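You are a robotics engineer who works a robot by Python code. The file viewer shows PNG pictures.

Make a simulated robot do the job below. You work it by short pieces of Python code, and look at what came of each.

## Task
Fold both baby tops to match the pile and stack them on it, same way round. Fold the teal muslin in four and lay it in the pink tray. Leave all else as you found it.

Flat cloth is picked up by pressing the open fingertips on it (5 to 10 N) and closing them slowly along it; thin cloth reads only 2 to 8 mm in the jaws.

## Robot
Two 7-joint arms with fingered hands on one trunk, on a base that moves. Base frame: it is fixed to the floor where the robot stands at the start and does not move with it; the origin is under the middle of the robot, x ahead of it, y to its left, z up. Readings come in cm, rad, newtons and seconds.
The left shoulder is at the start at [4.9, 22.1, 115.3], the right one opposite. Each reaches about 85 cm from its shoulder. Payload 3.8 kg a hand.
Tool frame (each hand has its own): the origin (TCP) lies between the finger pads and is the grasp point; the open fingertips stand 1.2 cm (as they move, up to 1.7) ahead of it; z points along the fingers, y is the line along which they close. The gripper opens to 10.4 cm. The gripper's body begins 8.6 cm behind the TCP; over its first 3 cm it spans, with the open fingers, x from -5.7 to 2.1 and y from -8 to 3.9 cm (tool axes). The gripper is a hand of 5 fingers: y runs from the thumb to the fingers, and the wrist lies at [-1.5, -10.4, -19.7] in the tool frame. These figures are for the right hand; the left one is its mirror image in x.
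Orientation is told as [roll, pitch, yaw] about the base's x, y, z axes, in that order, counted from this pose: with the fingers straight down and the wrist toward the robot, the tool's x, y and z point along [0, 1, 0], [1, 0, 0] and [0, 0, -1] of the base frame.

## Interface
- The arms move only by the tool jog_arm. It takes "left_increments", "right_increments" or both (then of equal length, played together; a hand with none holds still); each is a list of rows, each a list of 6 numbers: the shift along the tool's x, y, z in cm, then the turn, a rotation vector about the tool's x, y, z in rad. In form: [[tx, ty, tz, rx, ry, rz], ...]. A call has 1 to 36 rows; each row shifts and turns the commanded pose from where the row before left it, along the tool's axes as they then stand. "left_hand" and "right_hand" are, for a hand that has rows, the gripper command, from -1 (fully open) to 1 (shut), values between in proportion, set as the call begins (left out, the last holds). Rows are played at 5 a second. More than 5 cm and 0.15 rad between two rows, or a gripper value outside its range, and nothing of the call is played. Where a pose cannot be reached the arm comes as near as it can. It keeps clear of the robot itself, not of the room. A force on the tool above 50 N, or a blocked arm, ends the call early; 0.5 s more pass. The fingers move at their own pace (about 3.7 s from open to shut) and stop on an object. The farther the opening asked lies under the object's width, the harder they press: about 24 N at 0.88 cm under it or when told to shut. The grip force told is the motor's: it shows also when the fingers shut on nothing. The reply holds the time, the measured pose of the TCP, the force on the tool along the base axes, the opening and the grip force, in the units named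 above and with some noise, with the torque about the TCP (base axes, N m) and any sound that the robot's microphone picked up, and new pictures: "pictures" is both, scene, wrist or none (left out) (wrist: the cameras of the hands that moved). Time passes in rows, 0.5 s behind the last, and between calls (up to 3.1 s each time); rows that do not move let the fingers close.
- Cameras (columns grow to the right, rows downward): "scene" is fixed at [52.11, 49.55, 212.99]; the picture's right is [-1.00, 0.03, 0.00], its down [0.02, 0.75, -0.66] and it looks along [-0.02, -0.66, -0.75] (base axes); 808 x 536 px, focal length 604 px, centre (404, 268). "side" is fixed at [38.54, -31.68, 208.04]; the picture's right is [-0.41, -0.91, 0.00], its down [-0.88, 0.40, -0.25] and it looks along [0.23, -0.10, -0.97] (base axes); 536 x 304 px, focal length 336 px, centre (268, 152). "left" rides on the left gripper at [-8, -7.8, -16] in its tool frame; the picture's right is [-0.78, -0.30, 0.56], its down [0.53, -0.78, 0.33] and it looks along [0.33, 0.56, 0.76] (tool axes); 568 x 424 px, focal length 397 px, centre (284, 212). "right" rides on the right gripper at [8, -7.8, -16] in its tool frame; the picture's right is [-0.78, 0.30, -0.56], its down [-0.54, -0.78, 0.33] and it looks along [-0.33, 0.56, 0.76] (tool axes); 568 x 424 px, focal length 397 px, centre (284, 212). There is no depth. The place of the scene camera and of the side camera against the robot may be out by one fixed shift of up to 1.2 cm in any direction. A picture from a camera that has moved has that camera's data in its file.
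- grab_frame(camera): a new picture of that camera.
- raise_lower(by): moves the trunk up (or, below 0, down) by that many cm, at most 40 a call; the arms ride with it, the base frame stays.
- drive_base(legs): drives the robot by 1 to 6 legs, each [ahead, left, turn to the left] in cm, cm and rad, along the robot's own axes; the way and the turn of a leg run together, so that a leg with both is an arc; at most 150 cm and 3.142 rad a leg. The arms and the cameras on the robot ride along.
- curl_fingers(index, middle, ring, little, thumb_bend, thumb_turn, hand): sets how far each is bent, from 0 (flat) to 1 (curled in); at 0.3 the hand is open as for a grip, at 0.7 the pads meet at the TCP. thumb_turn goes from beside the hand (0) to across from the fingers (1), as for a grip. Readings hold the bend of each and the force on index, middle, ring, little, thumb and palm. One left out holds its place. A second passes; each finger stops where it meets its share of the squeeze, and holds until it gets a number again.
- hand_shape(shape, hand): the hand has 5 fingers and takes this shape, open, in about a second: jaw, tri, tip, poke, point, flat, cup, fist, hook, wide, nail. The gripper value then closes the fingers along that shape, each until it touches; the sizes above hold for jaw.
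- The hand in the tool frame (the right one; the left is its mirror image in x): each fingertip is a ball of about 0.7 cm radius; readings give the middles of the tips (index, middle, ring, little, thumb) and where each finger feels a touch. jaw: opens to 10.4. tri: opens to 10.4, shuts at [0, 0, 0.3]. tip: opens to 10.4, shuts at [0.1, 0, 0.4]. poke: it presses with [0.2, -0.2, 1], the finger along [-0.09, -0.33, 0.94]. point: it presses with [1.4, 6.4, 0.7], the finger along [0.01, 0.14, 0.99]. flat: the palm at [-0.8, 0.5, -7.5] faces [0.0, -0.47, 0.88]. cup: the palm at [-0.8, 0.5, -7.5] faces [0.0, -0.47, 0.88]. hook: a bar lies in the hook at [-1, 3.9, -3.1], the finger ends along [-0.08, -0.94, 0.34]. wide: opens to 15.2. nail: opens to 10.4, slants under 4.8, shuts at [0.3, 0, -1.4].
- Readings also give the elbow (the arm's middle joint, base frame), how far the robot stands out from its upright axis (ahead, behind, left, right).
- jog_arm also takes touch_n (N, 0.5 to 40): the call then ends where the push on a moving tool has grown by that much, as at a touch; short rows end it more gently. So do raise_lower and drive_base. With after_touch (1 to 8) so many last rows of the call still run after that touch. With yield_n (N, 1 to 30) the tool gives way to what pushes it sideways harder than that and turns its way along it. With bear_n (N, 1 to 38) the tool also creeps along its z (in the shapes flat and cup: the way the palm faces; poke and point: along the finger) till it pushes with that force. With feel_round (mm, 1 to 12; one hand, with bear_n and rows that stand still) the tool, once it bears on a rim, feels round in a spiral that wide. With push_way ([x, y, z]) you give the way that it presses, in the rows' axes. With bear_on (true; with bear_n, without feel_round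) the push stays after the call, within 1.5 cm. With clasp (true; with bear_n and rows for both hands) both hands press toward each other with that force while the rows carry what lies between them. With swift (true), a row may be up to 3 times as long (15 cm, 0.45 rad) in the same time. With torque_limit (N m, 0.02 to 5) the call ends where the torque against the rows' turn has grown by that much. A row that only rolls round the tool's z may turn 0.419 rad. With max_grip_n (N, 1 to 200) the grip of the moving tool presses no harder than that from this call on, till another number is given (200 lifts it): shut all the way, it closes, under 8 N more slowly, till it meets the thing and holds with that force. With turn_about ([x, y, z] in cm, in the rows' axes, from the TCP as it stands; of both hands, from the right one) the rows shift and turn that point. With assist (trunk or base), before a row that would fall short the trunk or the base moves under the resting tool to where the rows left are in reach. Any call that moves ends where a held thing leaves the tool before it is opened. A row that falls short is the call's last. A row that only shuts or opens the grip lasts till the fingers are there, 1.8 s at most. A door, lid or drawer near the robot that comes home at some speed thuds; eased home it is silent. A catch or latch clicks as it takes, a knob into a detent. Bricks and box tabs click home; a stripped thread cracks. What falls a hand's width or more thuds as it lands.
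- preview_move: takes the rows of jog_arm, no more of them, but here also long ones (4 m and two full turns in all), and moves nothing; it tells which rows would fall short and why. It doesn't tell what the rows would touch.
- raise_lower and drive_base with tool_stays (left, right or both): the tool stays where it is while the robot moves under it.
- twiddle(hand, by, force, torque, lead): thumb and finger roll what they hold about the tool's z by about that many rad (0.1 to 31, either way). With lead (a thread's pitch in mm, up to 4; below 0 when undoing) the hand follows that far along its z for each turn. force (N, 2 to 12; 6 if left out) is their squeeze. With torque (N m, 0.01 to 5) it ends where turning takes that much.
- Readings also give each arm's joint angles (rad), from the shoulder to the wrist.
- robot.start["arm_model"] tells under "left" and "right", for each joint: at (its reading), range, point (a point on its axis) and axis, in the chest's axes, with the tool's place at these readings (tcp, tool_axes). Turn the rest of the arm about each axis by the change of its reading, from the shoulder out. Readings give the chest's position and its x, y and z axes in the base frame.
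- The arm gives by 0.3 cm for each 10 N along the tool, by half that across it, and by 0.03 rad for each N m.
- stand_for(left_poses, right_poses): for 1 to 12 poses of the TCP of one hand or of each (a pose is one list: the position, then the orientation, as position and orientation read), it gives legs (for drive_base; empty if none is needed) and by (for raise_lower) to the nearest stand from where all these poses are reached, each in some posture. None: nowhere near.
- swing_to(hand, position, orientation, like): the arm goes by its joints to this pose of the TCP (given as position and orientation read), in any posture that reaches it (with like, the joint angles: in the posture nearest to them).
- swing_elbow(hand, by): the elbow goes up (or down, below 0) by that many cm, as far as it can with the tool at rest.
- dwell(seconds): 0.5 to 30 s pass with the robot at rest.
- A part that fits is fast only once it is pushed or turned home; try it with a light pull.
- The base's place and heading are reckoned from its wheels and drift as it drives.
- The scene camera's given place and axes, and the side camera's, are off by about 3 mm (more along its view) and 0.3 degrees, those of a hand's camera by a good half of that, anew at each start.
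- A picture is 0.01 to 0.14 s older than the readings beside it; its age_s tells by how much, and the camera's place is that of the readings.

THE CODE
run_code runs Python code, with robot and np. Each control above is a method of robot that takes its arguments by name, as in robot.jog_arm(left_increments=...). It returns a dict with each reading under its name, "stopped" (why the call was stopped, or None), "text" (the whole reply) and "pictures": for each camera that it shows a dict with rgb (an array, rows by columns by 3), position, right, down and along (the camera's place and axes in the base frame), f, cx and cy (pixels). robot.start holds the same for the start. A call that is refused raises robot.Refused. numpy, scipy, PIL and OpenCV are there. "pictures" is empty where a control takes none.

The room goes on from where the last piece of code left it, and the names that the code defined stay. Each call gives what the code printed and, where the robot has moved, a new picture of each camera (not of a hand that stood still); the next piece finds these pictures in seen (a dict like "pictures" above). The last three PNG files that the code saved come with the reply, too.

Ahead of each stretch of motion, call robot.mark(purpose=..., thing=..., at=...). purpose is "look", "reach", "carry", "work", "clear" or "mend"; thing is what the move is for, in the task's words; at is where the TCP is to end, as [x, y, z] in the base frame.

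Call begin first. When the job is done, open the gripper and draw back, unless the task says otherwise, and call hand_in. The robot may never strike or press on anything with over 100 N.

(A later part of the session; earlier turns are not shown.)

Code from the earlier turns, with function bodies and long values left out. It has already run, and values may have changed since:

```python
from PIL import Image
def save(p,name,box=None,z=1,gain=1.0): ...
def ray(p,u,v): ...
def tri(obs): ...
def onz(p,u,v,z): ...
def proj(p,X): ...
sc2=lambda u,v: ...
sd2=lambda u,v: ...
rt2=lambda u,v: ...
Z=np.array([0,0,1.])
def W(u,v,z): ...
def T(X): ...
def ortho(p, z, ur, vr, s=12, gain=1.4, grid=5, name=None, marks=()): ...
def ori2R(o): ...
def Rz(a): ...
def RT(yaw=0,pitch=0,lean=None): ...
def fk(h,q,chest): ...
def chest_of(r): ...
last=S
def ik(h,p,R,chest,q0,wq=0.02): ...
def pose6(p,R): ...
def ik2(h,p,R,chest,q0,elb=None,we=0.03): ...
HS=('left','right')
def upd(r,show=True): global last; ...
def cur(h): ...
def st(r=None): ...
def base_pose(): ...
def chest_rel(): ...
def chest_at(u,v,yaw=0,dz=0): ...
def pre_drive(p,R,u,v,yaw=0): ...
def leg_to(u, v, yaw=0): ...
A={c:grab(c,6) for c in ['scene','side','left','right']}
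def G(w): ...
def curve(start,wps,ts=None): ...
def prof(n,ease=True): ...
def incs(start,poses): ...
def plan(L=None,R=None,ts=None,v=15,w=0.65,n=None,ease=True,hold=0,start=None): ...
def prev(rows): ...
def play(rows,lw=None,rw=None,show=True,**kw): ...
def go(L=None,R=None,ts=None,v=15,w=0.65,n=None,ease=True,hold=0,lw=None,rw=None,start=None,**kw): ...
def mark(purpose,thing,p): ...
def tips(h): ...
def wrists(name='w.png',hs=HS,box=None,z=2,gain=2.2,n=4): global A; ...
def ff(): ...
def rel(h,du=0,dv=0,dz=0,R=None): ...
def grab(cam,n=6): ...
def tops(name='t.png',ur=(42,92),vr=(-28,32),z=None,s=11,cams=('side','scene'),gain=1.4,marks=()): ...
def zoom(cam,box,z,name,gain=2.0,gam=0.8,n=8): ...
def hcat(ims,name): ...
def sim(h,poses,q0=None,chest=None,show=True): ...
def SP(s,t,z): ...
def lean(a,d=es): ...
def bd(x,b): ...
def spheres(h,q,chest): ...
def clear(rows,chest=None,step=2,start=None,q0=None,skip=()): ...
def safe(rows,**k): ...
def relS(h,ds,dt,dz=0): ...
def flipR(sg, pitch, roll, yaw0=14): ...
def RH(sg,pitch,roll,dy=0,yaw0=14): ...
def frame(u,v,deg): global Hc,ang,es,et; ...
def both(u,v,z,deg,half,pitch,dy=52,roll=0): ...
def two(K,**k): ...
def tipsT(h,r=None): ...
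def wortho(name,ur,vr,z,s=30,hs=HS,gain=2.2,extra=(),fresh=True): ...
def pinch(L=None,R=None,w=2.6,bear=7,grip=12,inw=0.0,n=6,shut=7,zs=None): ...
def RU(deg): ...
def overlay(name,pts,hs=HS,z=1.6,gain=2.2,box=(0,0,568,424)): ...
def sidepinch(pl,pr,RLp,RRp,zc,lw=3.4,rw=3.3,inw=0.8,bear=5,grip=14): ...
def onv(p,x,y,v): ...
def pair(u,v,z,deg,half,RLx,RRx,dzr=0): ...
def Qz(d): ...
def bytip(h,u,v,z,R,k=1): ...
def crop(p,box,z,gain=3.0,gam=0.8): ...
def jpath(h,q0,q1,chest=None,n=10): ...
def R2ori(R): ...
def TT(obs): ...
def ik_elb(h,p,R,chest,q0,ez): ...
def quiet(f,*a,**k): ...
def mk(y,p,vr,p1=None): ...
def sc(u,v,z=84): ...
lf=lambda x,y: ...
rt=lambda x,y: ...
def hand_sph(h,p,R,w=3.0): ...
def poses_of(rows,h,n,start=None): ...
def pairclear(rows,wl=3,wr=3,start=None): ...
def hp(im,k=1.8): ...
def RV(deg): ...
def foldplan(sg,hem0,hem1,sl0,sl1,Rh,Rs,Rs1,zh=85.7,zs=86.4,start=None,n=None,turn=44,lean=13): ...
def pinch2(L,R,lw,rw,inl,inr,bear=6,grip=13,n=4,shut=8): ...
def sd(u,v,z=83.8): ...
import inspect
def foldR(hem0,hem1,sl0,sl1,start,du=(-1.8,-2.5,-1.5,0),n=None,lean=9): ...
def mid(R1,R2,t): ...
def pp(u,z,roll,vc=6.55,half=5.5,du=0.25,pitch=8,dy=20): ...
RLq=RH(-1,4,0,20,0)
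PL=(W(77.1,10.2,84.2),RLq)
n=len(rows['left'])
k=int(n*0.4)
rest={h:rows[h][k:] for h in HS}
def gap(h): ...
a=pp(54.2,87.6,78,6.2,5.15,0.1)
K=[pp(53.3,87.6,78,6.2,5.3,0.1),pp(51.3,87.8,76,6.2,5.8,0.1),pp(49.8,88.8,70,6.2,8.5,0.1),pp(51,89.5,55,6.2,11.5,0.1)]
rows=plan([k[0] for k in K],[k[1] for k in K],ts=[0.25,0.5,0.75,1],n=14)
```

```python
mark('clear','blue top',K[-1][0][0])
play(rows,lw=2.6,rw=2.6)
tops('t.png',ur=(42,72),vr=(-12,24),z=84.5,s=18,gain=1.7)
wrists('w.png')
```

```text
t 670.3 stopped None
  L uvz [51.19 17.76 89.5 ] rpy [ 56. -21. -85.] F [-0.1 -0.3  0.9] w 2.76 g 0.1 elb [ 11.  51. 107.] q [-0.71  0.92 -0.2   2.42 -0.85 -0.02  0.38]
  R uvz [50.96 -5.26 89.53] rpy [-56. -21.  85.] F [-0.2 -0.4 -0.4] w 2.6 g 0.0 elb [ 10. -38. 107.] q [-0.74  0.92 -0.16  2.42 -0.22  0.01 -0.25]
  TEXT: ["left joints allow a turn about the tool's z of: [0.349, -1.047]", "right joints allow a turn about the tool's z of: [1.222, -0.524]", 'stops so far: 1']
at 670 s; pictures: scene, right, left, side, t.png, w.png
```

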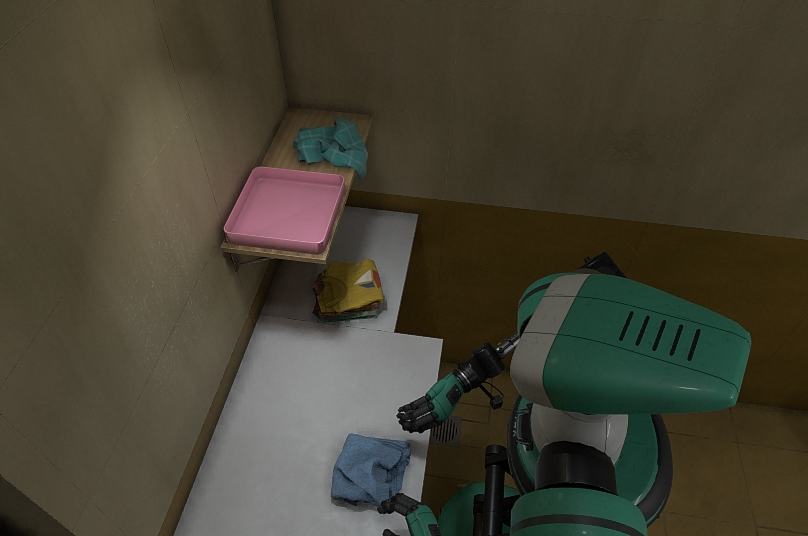

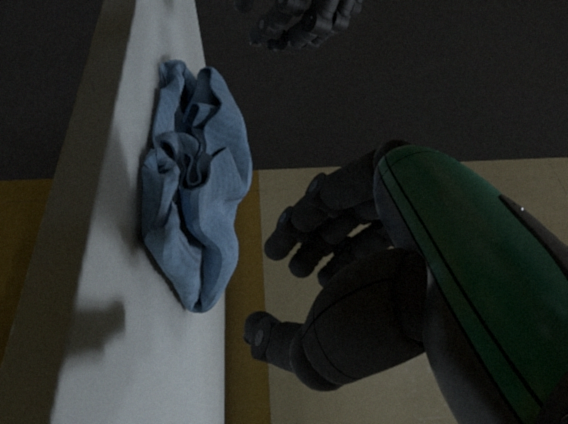

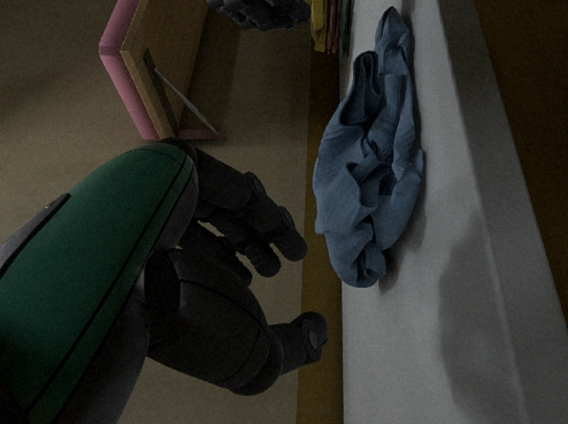

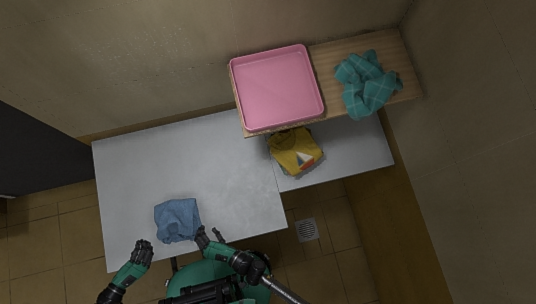

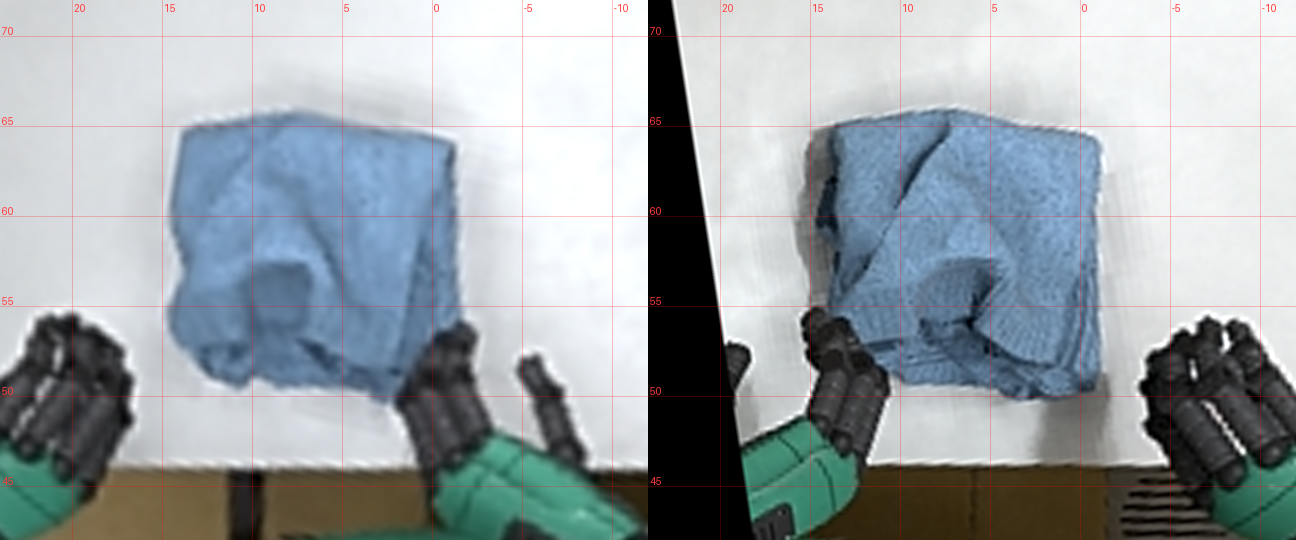

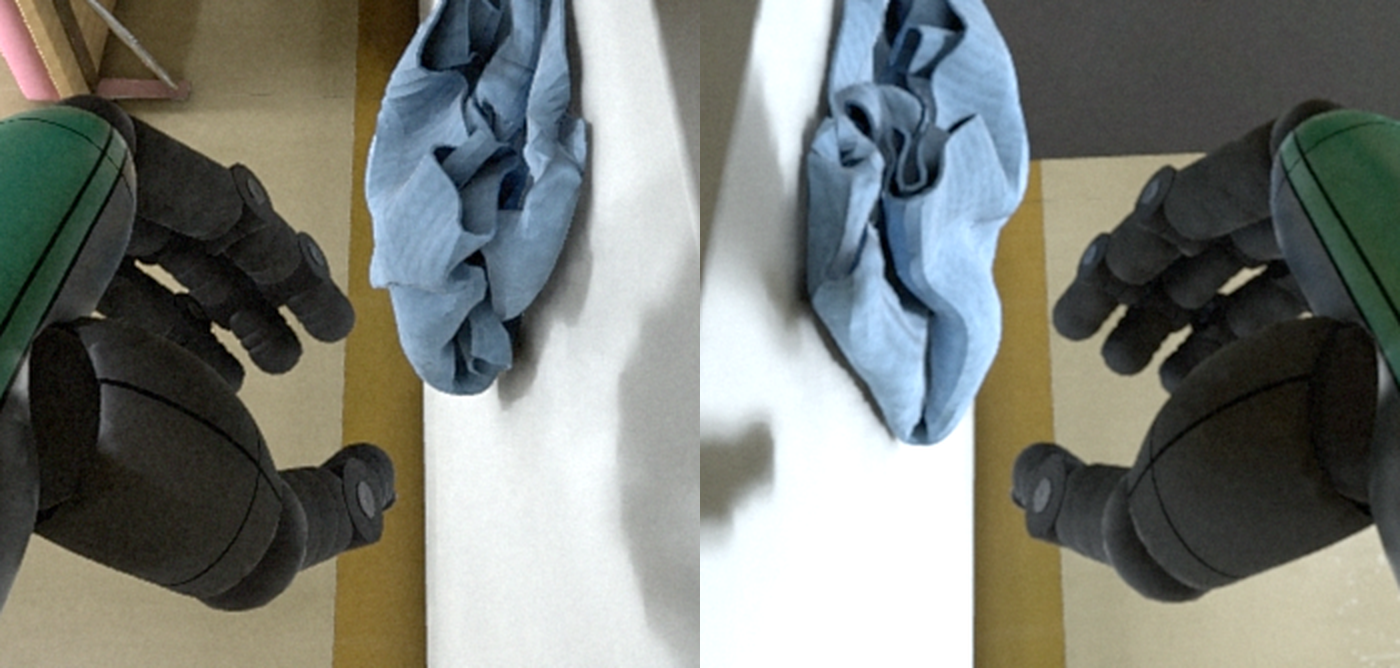

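```python
RLf=RH(-1,7,41,14,0);RRf=RH(1,7,41,14,0)
pl=(54.9,12.7);pr=(54.4,-0.4)
L=[(W(53,15.5,89.3),RH(-1,7,47,17,0)),(W(pl[0]-0.3,pl[1]+0.4,88),RLf)];R=[(W(52.7,-3.2,89.3),RH(1,7,47,17,0)),(W(pr[0]-0.3,pr[1]-0.4,88),RRf)]
rows=plan(L,R,n=7)
print(pairclear(rows,3.1,3.5),safe(rows))
for Rr,p,m in ((RLf,pl,-1),(RRf,pr,1)):
    print([T(W(*p,84.3)+Rr@np.array([m*x,y,z])) for x,y,z in ((0,-2.4,0.3),(0.6,2.4,0.4),(-1.1,2.4,0.4))])
st0={'left':(W(pl[0],pl[1]-0.7,84.3),RLf),'right':(W(pr[0],pr[1]+0.7,84.3),RRf)}
def pf(u,z,roll,vc=6.15,half=5.7,du=0.2,pitch=7,dy=14): return pp(u,z,roll,vc,half,du,pitch,dy)
K=[pf(54.8,91.5,15),pf(52.5,95.3,-25),pf(53.5,93,-48),pf(58.5,88.9,-66),pf(60.5,88.3,-68)]
r2=plan([k[0] for k in K],[k[1] for k in K],start=st0)
print(pairclear(r2,0,0,start=st0),clear(r2,start=st0,q0=clear.q))
sim('left',[st0['left']]+[k[0] for k in K]);sim('right',[st0['right']]+[k[1] for k in K])
allr={h:rows[h]+plan([st0['left']],[st0['right']],start={'left':L[-1],'right':R[-1]},n=2)[h]+r2[h] for h in HS}
prev(allr)
```

```text
hand-hand (5.1, 'pip', 'pip', 6)
 clearance left {} ikerr 0.0
 clearance right {} ikerr 0.0
preview 7 rows: every row is in reach
left fingertips at the last pose, as now bent (base frame): [[55.6, 0.9, 87.8], [56.9, 1.0, 89.0], [57.9, 1.3, 90.3], [58.3, 1.5, 92.2], [56.3, 4.9, 87.3]]
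right fingertips at the last pose, as now bent (base frame): [[53.5, -8.5, 87.8], [54.6, -9.1, 88.8], [55.6, -9.7, 90.2], [55.8, -10.0, 92.1], [52.7, -12.5, 87.2]]
5.1 True
[array([54.86, 14.98, 83.48]), array([54.97, 10.2 , 84.22]), array([56.22, 10.61, 85.31])]
[array([54.36, -2.68, 83.48]), array([54.47,  2.1 , 84.22]), array([55.72,  1.69, 85.31])]
 hand-hand (3.6, 'pip', 'pip', 29)
 clearance left {'table': (np.float64(1.7), 'knuck', 28)} ikerr 0.0
 clearance right {'table': (np.float64(1.7), 'knuck', 28)} ikerr 0.0
3.6 True
[55. 12. 84.] q [ 0.17  1.02 -0.95  2.26 -0.01 -0.37 -0.08] err 0.0 elb [ 25.  52. 105.] wr [42. 25. 97.]
[55. 12. 92.] q [ 0.57  1.04 -0.91  2.33  1.01 -0.79 -0.34] err 0.0 elb [ 31.  53. 108.] wr [ 49.  25. 109.]
[53. 12. 95.] q [ 0.95  0.9  -1.05  2.    1.76 -1.18 -0.28] err 0.0 elb [ 38.  50. 110.] wr [ 59.  25. 113.]
[54. 12. 93.] q [ 0.97  0.72 -1.11  1.61  1.99 -1.4  -0.3 ] err 0.0 elb [ 41.  46. 108.] wr [ 66.  25. 106.]
[59. 12. 89.] q [ 1.04  0.38 -1.17  0.91  2.11 -1.68 -0.45] err 0.0 elb [ 45.  37. 107.] wr [75. 25. 98.]
[61. 12. 88.] q [ 1.09  0.24 -1.16  0.62  2.08 -1.78 -0.54] err 0.0 elb [ 47.  33. 107.] wr [77. 25. 97.]
[54.  0. 84.] q [ 0.1   1.03 -0.89  2.28  0.02 -0.35 -0.14] err 0.0 elb [ 24. -39. 105.] wr [ 41. -12.  97.]
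[55.  0. 92.] q [ 0.54  1.06 -0.88  2.34  1.02 -0.78 -0.36] err 0.0 elb [ 31. -40. 108.] wr [ 48. -12. 109.]
[52.  0. 95.] q [ 0.93  0.92 -1.04  2.02  1.76 -1.18 -0.29] err 0.0 elb [ 37. -37. 110.] wr [ 59. -12. 113.]
[53.  0. 93.] q [ 0.96  0.74 -1.1   1.63  1.99 -1.4  -0.31] err 0.0 elb [ 41. -33. 108.] wr [ 66. -12. 106.]
[58.  0. 89.] q [ 1.04  0.41 -1.18  0.94  2.11 -1.67 -0.45] err 0.0 elb [ 45. -25. 107.] wr [ 74. -12.  98.]
[60.  0. 88.] q [ 1.08  0.27 -1.17  0.67  2.09 -1.77 -0.53] err 0.0 elb [ 47. -21. 107.] wr [ 77. -12.  97.]
preview 39 rows: every row is in reach
left fingertips at the last pose, as now bent (base frame): [[61.2, -1.4, 88.3], [61.9, -1.2, 86.8], [62.9, -0.9, 85.4], [64.6, -0.9, 84.5], [61.4, 2.8, 88.6]]
right fingertips at the last pose, as now bent (base frame): [[59.6, -8.3, 88.3], [60.1, -8.9, 86.7], [61.0, -9.4, 85.3], [62.7, -10.0, 84.5], [58.4, -12.3, 88.5]]
at 670 s; pictures: scene, side
```

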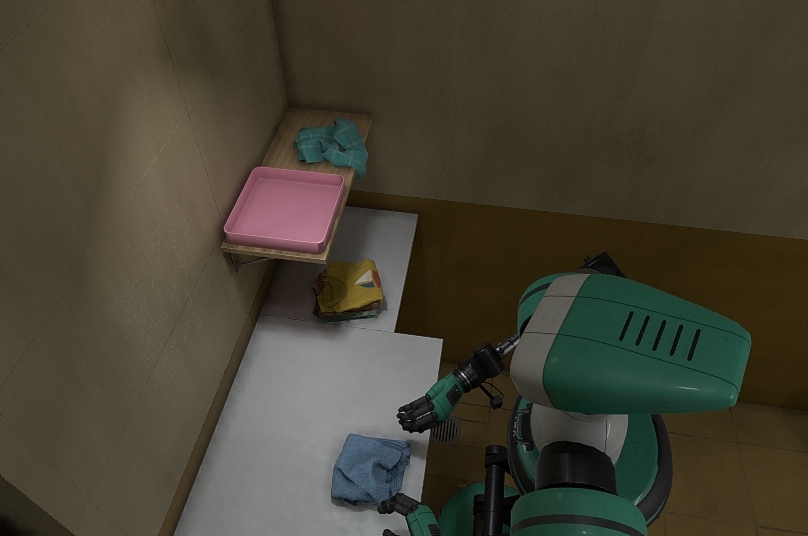

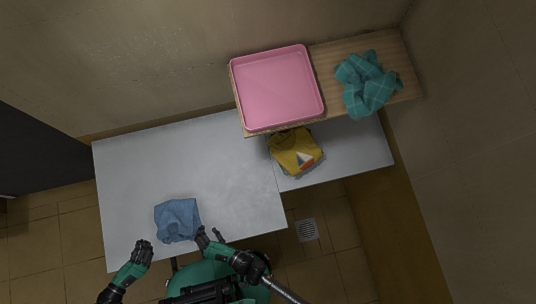

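```python
mark('reach','open end of the folded blue top',W(*pl,84.3))
play(rows,lw=3.1,rw=3.5)
wrists('w.png')
tops('t.png',ur=(44,70),vr=(-10,22),z=84.5,s=20,gain=1.7,marks=[t[:2] for h in HS for t in tipsT(h)])
# where the tips will land, drawn in the hand pictures
from PIL import ImageDraw
ims=[]
for h,Rr,p,m,hw in (('left',RLf,pl,-1,2.25),('right',RRf,pr,1,2.45)):
    pic=A[h];im=Image.fromarray((255*np.clip(pic['rgb']*2.2/255,0,1)**0.8).astype(np.uint8)).resize((1136,848),Image.LANCZOS);d=ImageDraw.Draw(im)
    for x,y,z in ((0,-hw,0.3),(0.6,hw,0.4)):
        X=W(*p,84.3)+Rr@np.array([m*x,y,z]);t=T(X)
        for zz in (82.9,84,85,86):
            c=np.array(proj(pic,W(t[0],t[1],zz)))[:2]*2;d.ellipse([c[0]-4,c[1]-4,c[0]+4,c[1]+4],outline='red')
    ims.append(im.crop((400,150,1136,848)) if h=='left' else im.crop((0,150,736,848)))
hcat(ims,'o.png')
```

```text
t 672.1 stopped None
  L uvz [54.49 13.   87.94] rpy [ 41. -14. -84.] F [0.3 0.1 0.8] w 3.16 g 0.1 elb [ 26.  54. 108.] q [ 0.29  1.15 -1.02  2.38 -0.02 -0.41  0.05]
  R uvz [54.1  -0.87 87.93] rpy [-41. -15.  84.] F [ 0.  -0.3 -0.5] w 3.35 g 0.0 elb [ 23. -41. 106.] q [ 0.03  1.1  -0.76  2.39  0.15 -0.38 -0.21]
  TEXT: ["left joints allow a turn about the tool's z of: [4.189, -1.222]", "right joints allow a turn about the tool's z of: [1.047, -4.189]", 'stops so far: 1']
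at 673 s; pictures: scene, right, left, side, w.png, t.png, o.png
```

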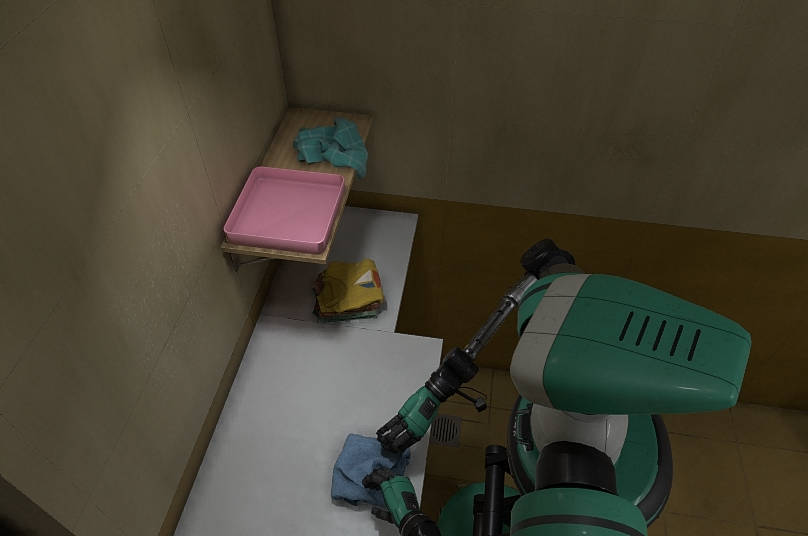

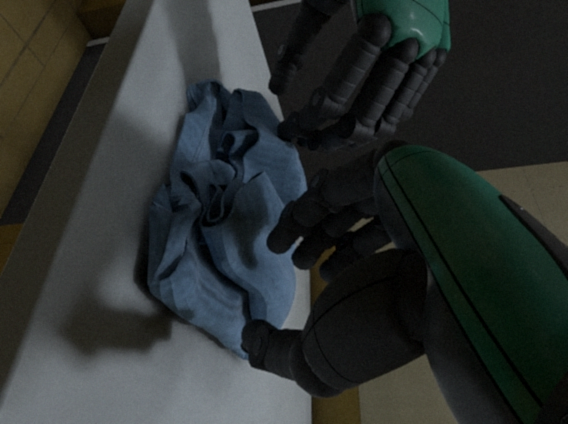

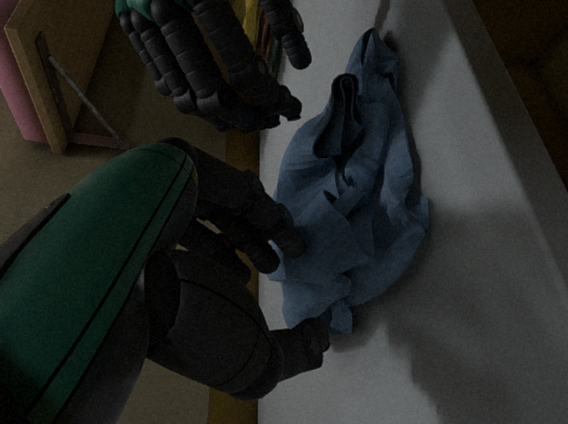

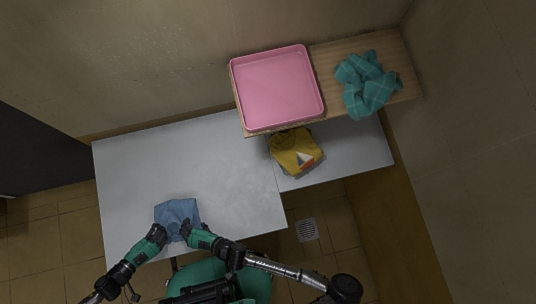

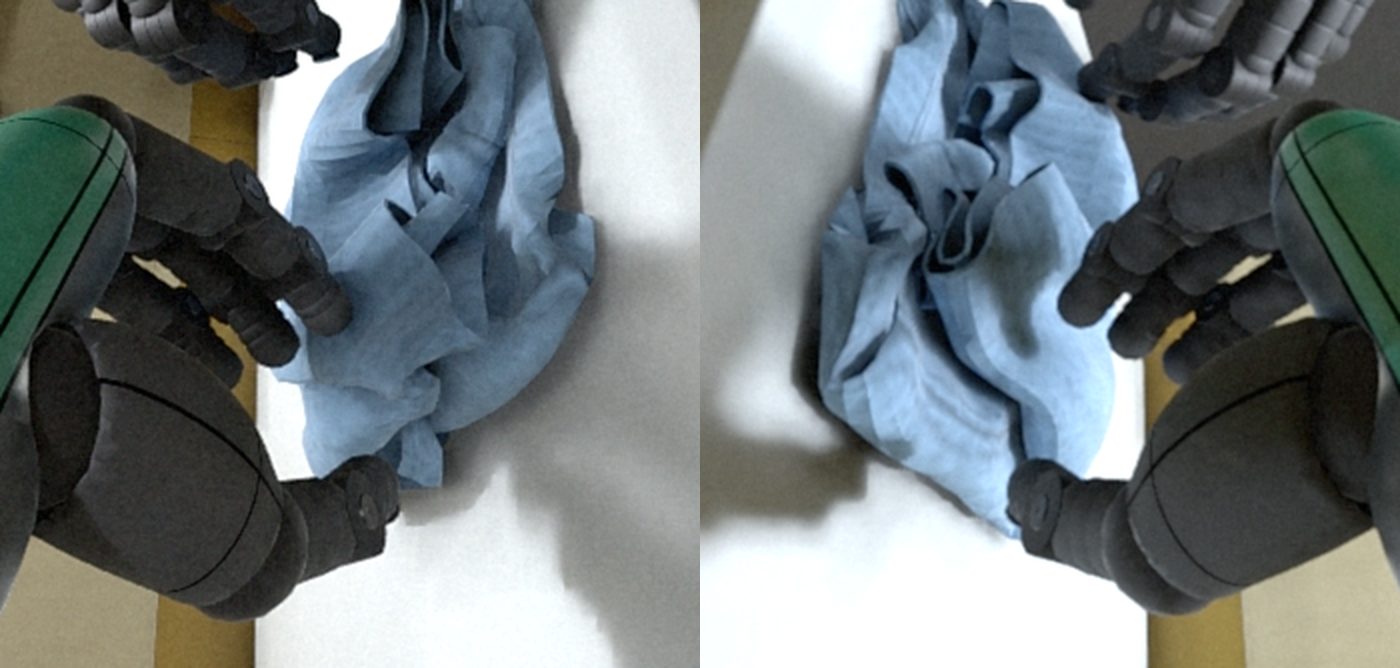

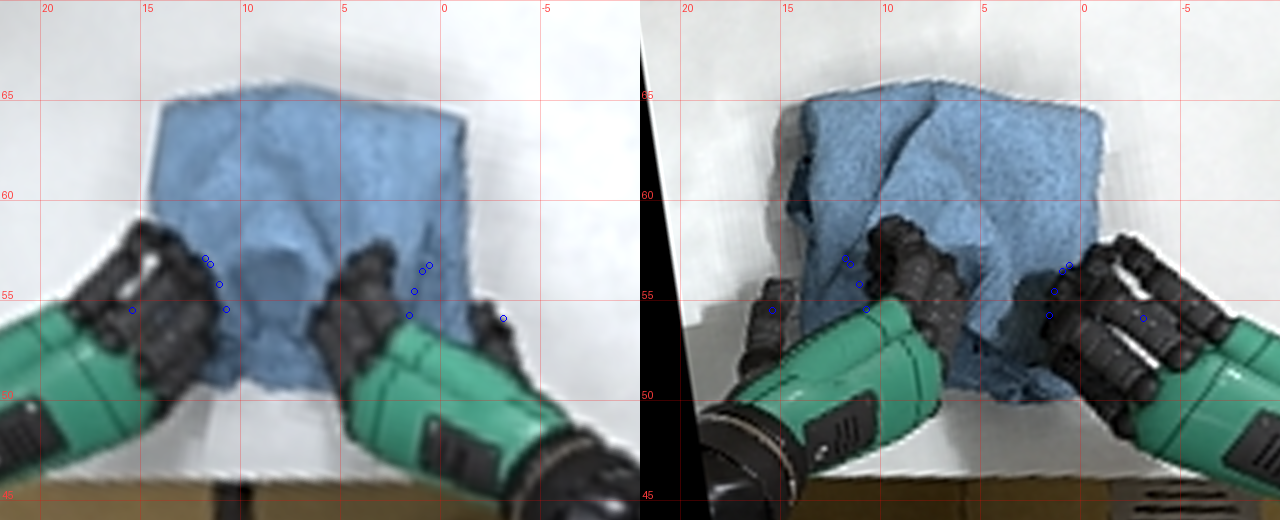

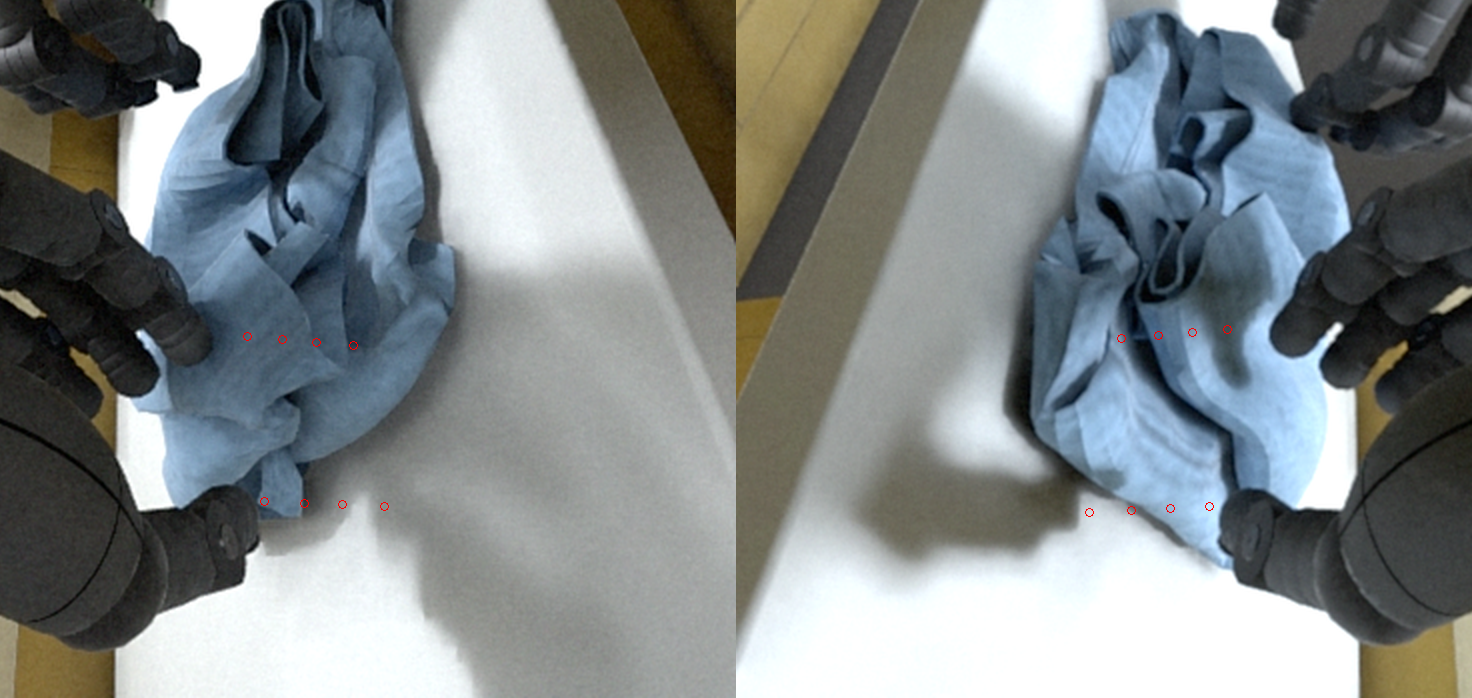

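```python
sidepinch(pl,(54.4,-0.3),RLf,RRf,84.5,lw=3.1,rw=3.6,inw=0.7,bear=6,grip=14)
print(gap('left'),gap('right'))
wrists('w.png')
```

```text
contact [(array([55.23, 12.58, 84.28]), [0.1, 0.8, 6.3]), (array([54.83, -0.16, 84.39]), [-0.9, -0.5, 8.5])]
t 679.5 stopped None
  L uvz [55.49 11.89 84.3 ] rpy [ 42. -15. -84.] F [-0.4  1.5  7.4] w 0.0 g 13.7 elb [ 27.  52. 105.] q [ 0.28  1.04 -1.05  2.24 -0.11 -0.35  0.06]
  R uvz [55.08  0.52 84.22] rpy [-41. -15.  84.] F [-0.7 -1.9  6.1] w 0.0 g 13.8 elb [ 23. -39. 104.] q [ 0.07  0.98 -0.84  2.25  0.13 -0.35 -0.27]
  TEXT: ["left joints allow a turn about the tool's z of: [4.189, -1.047]", "right joints allow a turn about the tool's z of: [1.047, -4.189]", 'stops so far: 1']
[[-0.53, 1.22, 0.51], [1.04, 0.64, 0.55], [2.74, -0.07, -0.04], [4.27, 0.27, -1.26], [-0.01, -0.39, 0.36]] [[0.44, 1.68, 0.39], [-1.03, 0.4, 0.58], [-2.71, 0.18, 0.17], [-4.34, 0.42, -1.23], [0.35, -0.08, 0.22]]
(1.61, 13.7) (1.76, 13.8)
at 680 s; pictures: scene, right, left, side, w.png
```

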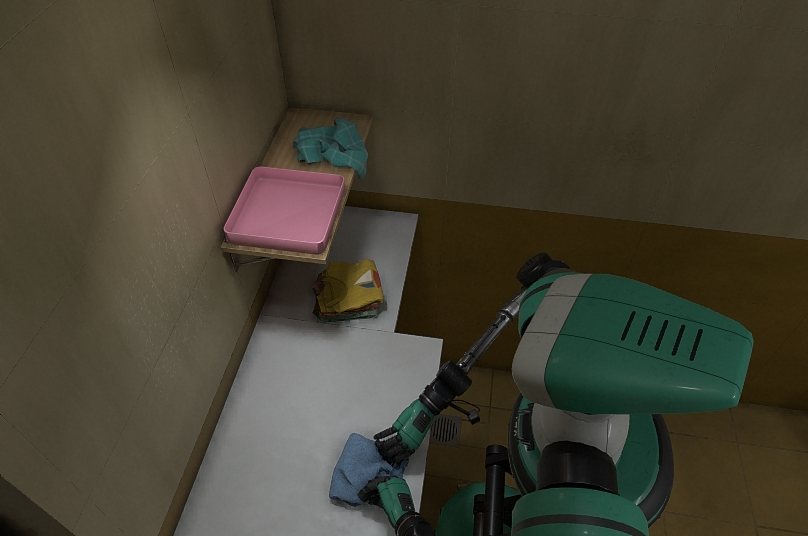

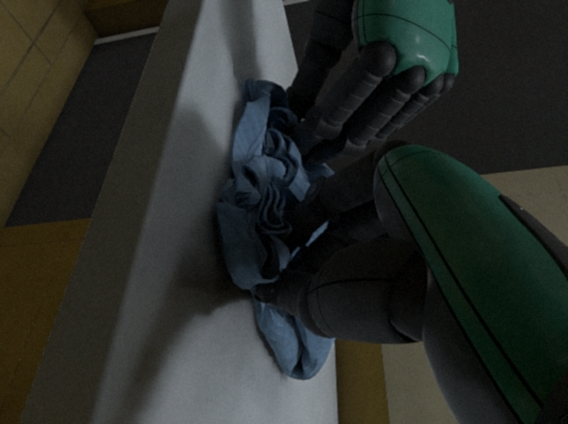

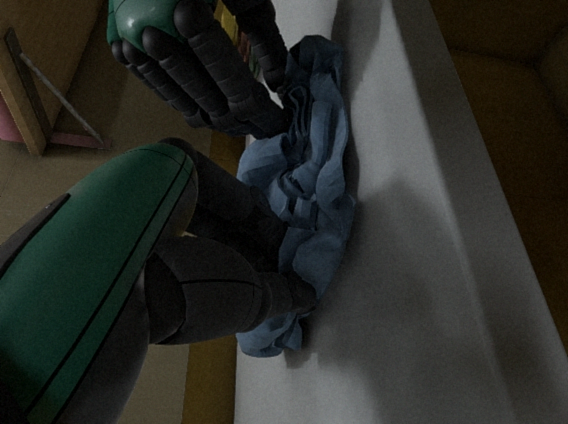

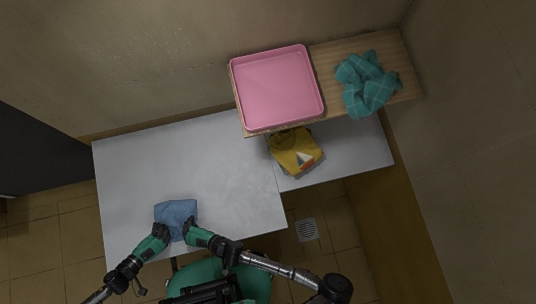

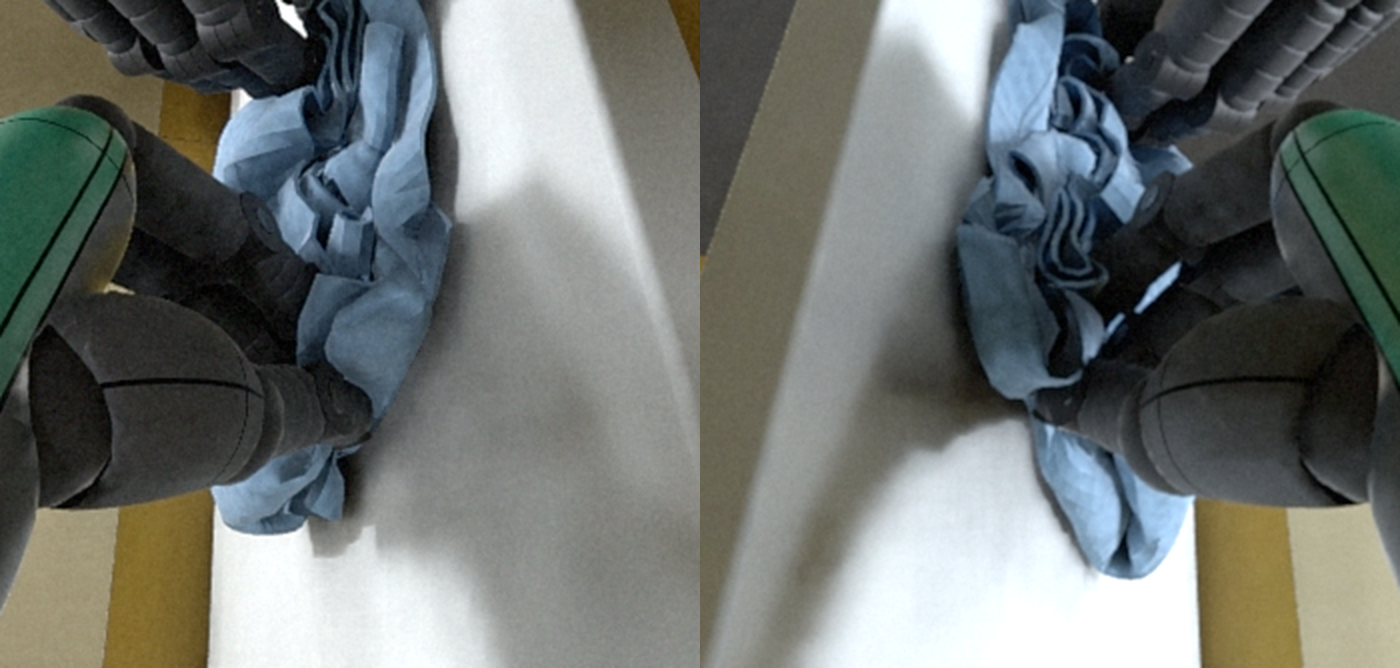

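```python
mark('work','folded blue top (turn face up)',W(60.5,11.9,88.3))
a=pf(55.3,87.8,32,6.2,5.65)
rows=plan([a[0]],[a[1]],n=4)
play(rows)
print(gap('left'),gap('right'))
wrists('w.png')
```

```text
t 681.0 stopped None
  L uvz [55.56 11.81 87.54] rpy [ 32. -13. -82.] F [0.3 0.2 0.3] w 0.0 g 14.3 elb [ 30.  53. 109.] q [ 0.58  1.11 -1.2   2.33  0.33 -0.49 -0.05]
  R uvz [55.19  0.54 87.46] rpy [-32. -13.  82.] F [ 0.1  0.3 -1.1] w 0.0 g 14.0 elb [ 27. -40. 106.] q [ 0.32  1.06 -0.93  2.33  0.48 -0.53 -0.28]
  TEXT: ["left joints allow a turn about the tool's z of: [4.363, -1.745]", "right joints allow a turn about the tool's z of: [1.222, -4.363]", 'stops so far: 1']
(1.57, 14.3) (1.82, 14.0)
at 682 s; pictures: scene, right, left, side, w.png
```

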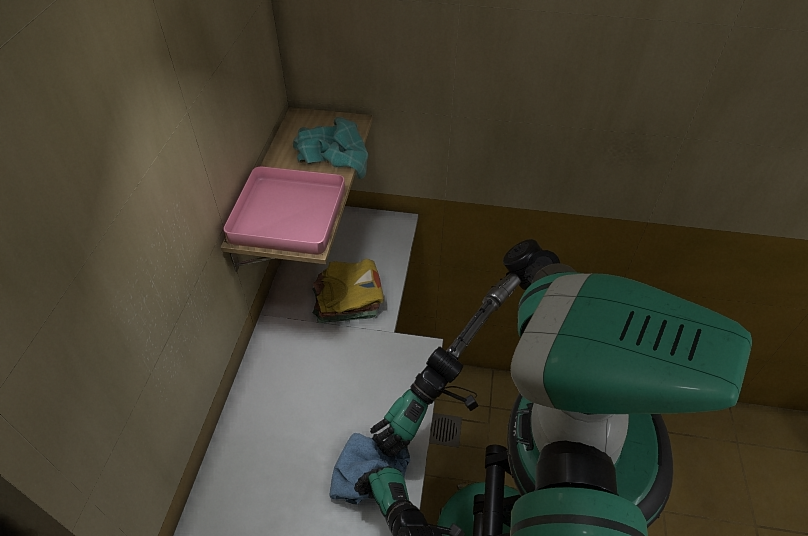

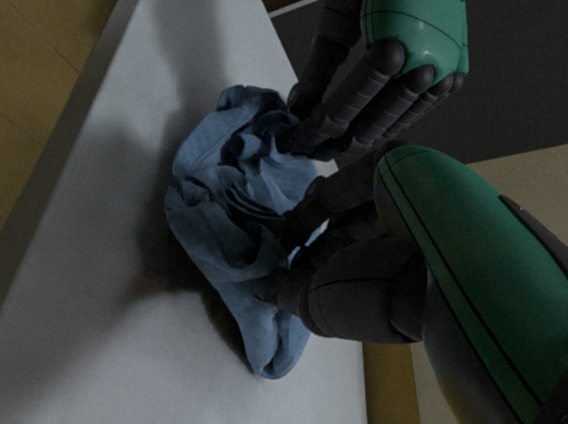

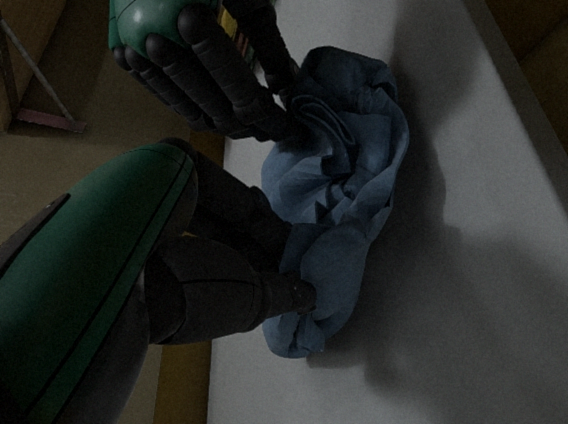

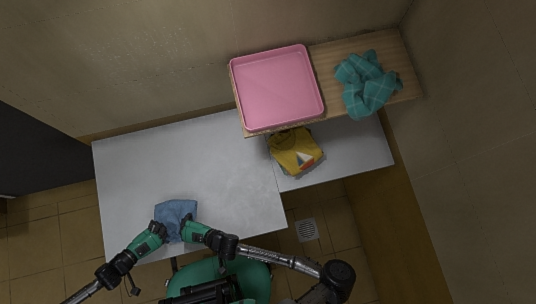

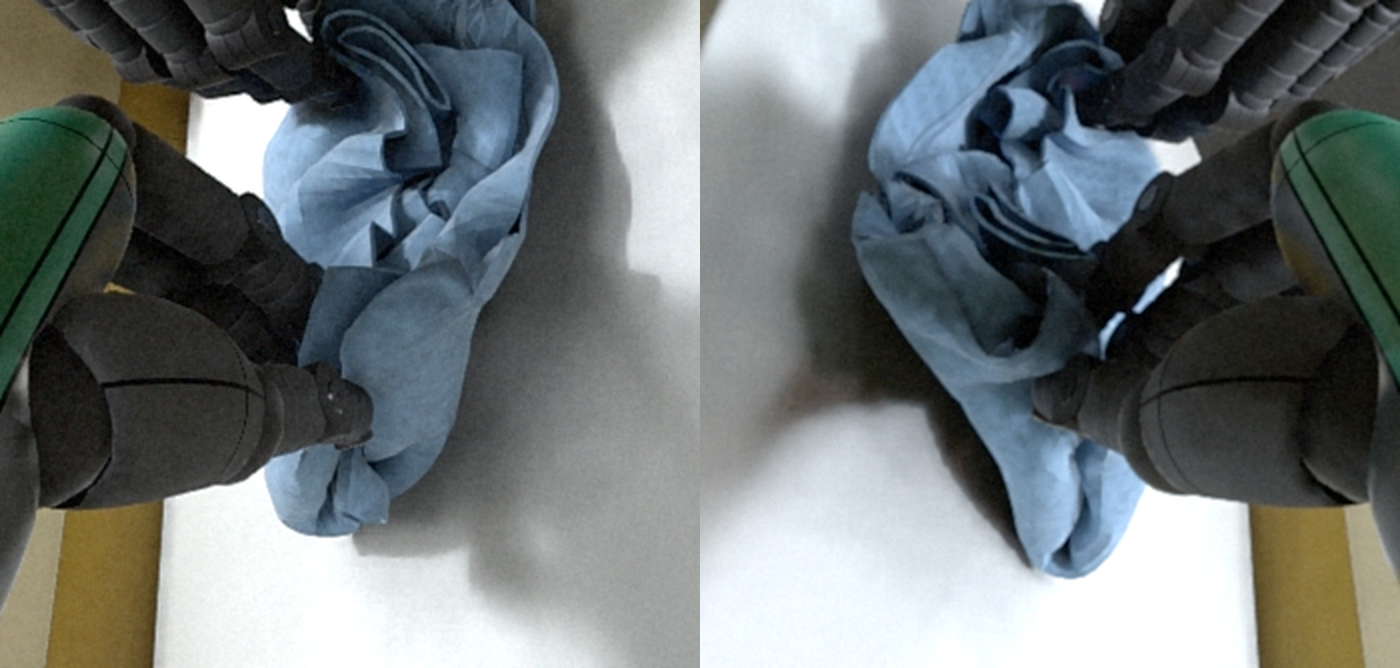

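```python
K=[pf(54.6,92,10,6.2,6.0),pf(52.6,95.3,-25,6.2,6.2)]
rows=plan([k[0] for k in K],[k[1] for k in K],v=10,w=0.55)
print(pairclear(rows,0,0),safe(rows))
play(rows,show=False)
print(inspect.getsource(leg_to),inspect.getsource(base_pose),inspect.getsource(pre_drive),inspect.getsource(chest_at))
print(base_pose())
wrists('w.png')
tops('t.png',ur=(40,70),vr=(-10,22),z=88,s=18,gain=1.7)
```

```text
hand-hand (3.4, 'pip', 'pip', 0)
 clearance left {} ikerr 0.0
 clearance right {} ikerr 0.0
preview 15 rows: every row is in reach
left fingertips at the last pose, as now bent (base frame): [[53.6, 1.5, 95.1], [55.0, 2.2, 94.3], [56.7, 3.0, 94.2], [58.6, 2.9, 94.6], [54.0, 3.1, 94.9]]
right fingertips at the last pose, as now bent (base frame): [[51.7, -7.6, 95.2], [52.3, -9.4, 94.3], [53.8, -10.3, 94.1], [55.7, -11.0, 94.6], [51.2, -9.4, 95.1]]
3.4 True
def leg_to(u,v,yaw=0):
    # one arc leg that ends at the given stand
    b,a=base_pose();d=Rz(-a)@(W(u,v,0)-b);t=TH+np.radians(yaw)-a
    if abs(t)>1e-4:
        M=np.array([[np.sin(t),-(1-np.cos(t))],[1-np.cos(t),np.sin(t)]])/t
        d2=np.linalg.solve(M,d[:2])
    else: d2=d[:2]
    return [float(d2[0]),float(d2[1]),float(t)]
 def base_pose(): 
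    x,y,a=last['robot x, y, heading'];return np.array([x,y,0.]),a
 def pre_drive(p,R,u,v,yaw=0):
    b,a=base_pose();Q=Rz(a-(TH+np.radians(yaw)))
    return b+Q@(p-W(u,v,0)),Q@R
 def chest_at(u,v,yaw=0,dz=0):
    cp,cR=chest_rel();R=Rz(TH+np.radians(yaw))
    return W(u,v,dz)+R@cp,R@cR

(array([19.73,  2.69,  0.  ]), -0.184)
at 686 s; pictures: scene, right, left, side, w.png, t.png
```

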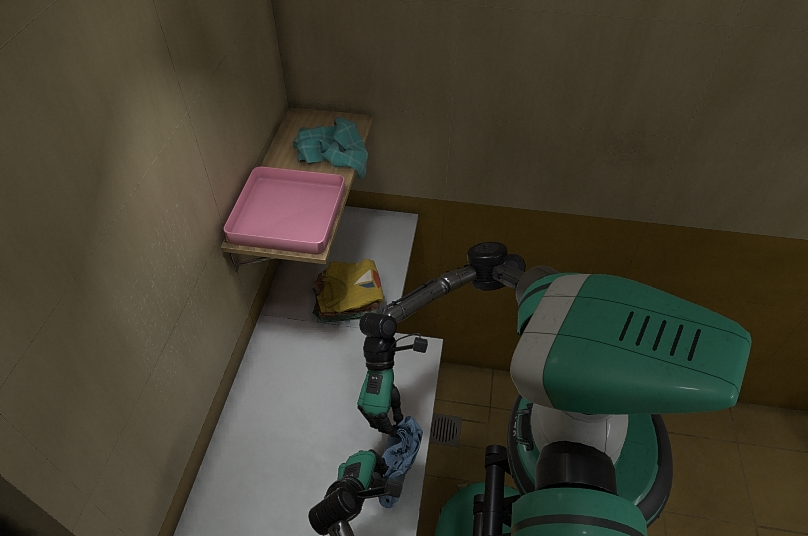

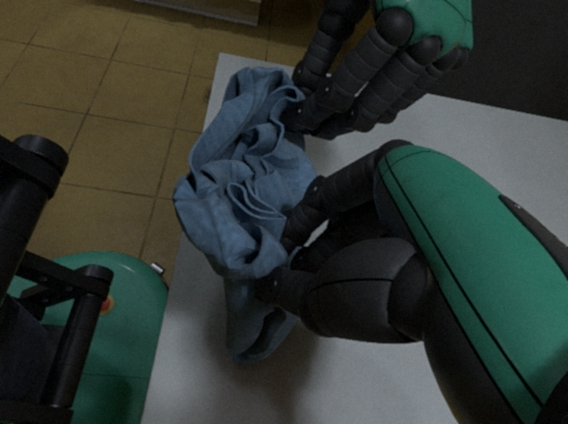

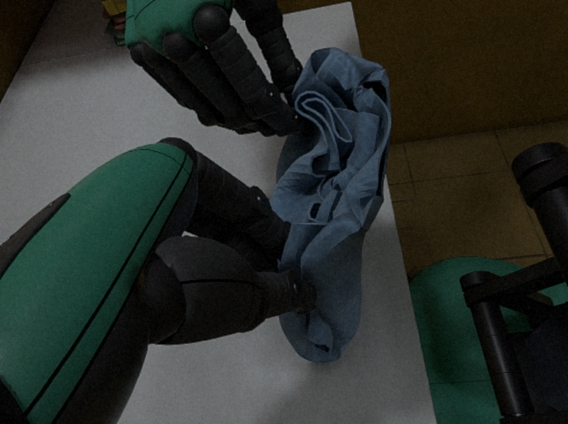

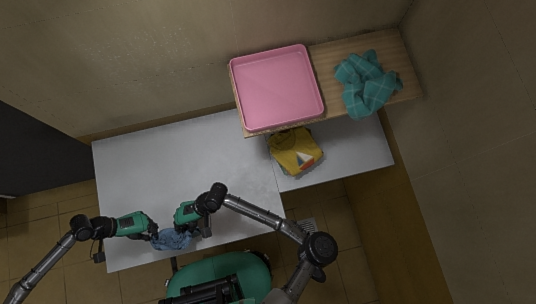

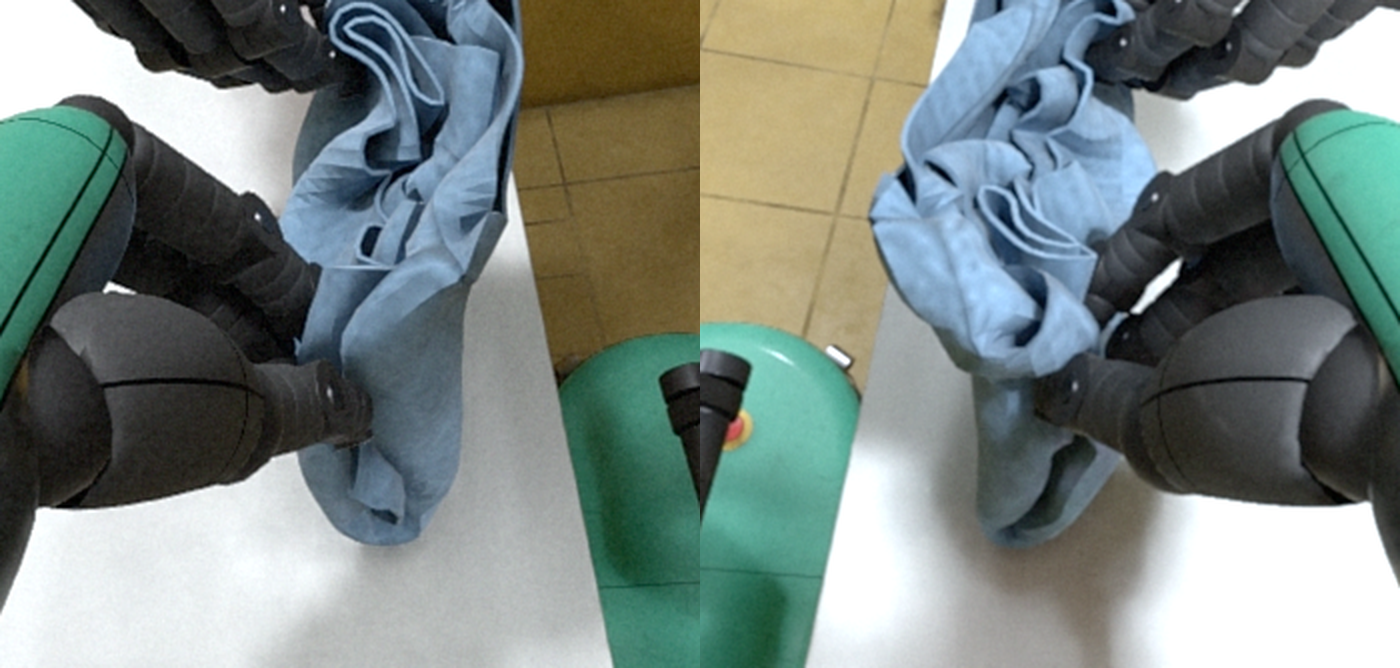

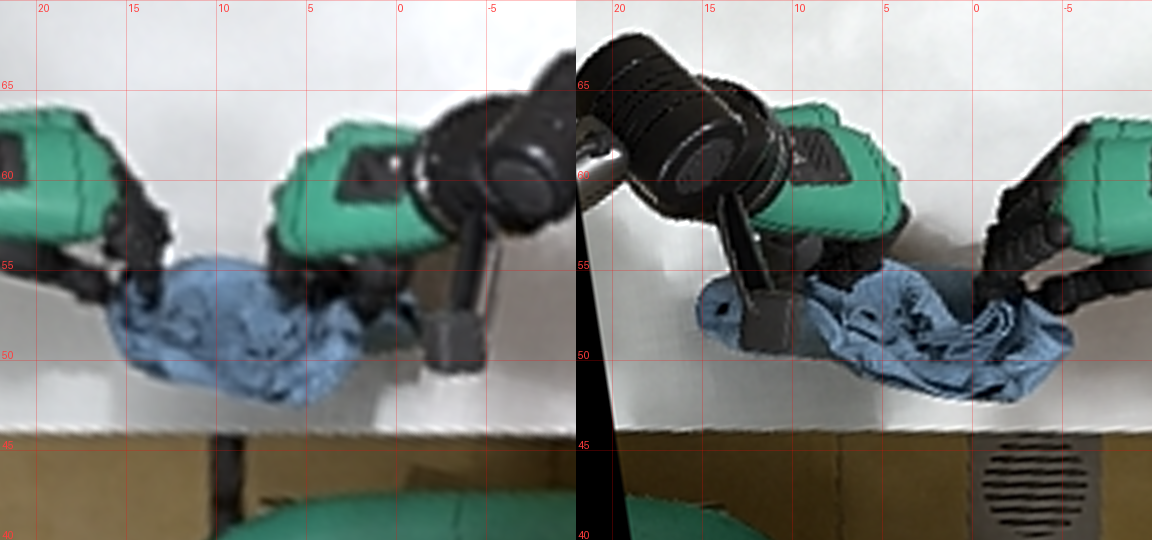

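```python
r=upd(robot.drive_base(legs=[[4.2,0,0]],tool_stays='both'))
K=[pf(52.9,93.6,-40,6.2,6.3),pf(55.3,91.3,-56,6.2,6.3),pf(58.8,89.2,-68,6.2,6.3),pf(60.8,88.4,-71,6.2,6.3)]
rows=plan([k[0] for k in K],[k[1] for k in K],v=8,w=0.5)
print(pairclear(rows,0,0),safe(rows))
```

```text
t 688.2 stopped None
  L uvz [52.9  12.39 95.25] rpy [-25.  -1. -74.] F [ 0.3  0.1 -0.3] w 0.0 g 14.3 elb [ 41.  52. 113.] q [ 1.03  1.04 -1.2   2.16  1.8  -1.05 -0.24]
  R uvz [52.44 -0.02 95.28] rpy [24. -1. 75.] F [-0.1  0.5 -0.9] w 0.0 g 14.5 elb [ 39. -39. 109.] q [ 0.76  0.98 -0.9   2.18  1.7  -1.19 -0.23]
  TEXT: ['stops so far: 1']
 hand-hand (4.6, 'pip', 'pip', 0)
 clearance left {'table': (np.float64(1.4), 'knuck', 14)} ikerr 0.0
 clearance right {'table': (np.float64(1.4), 'knuck', 14)} ikerr 0.0
preview 15 rows: every row is in reach
left fingertips at the last pose, as now bent (base frame): [[61.5, 0.2, 88.6], [62.0, 1.0, 87.1], [63.1, 1.9, 86.0], [64.8, 1.8, 84.9], [61.8, 1.7, 88.4]]
right fingertips at the last pose, as now bent (base frame): [[59.7, -9.2, 88.5], [59.4, -10.9, 87.2], [60.3, -11.6, 85.9], [61.9, -12.2, 84.8], [59.2, -10.8, 88.6]]
4.6 True
at 688 s; pictures: scene, side
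```

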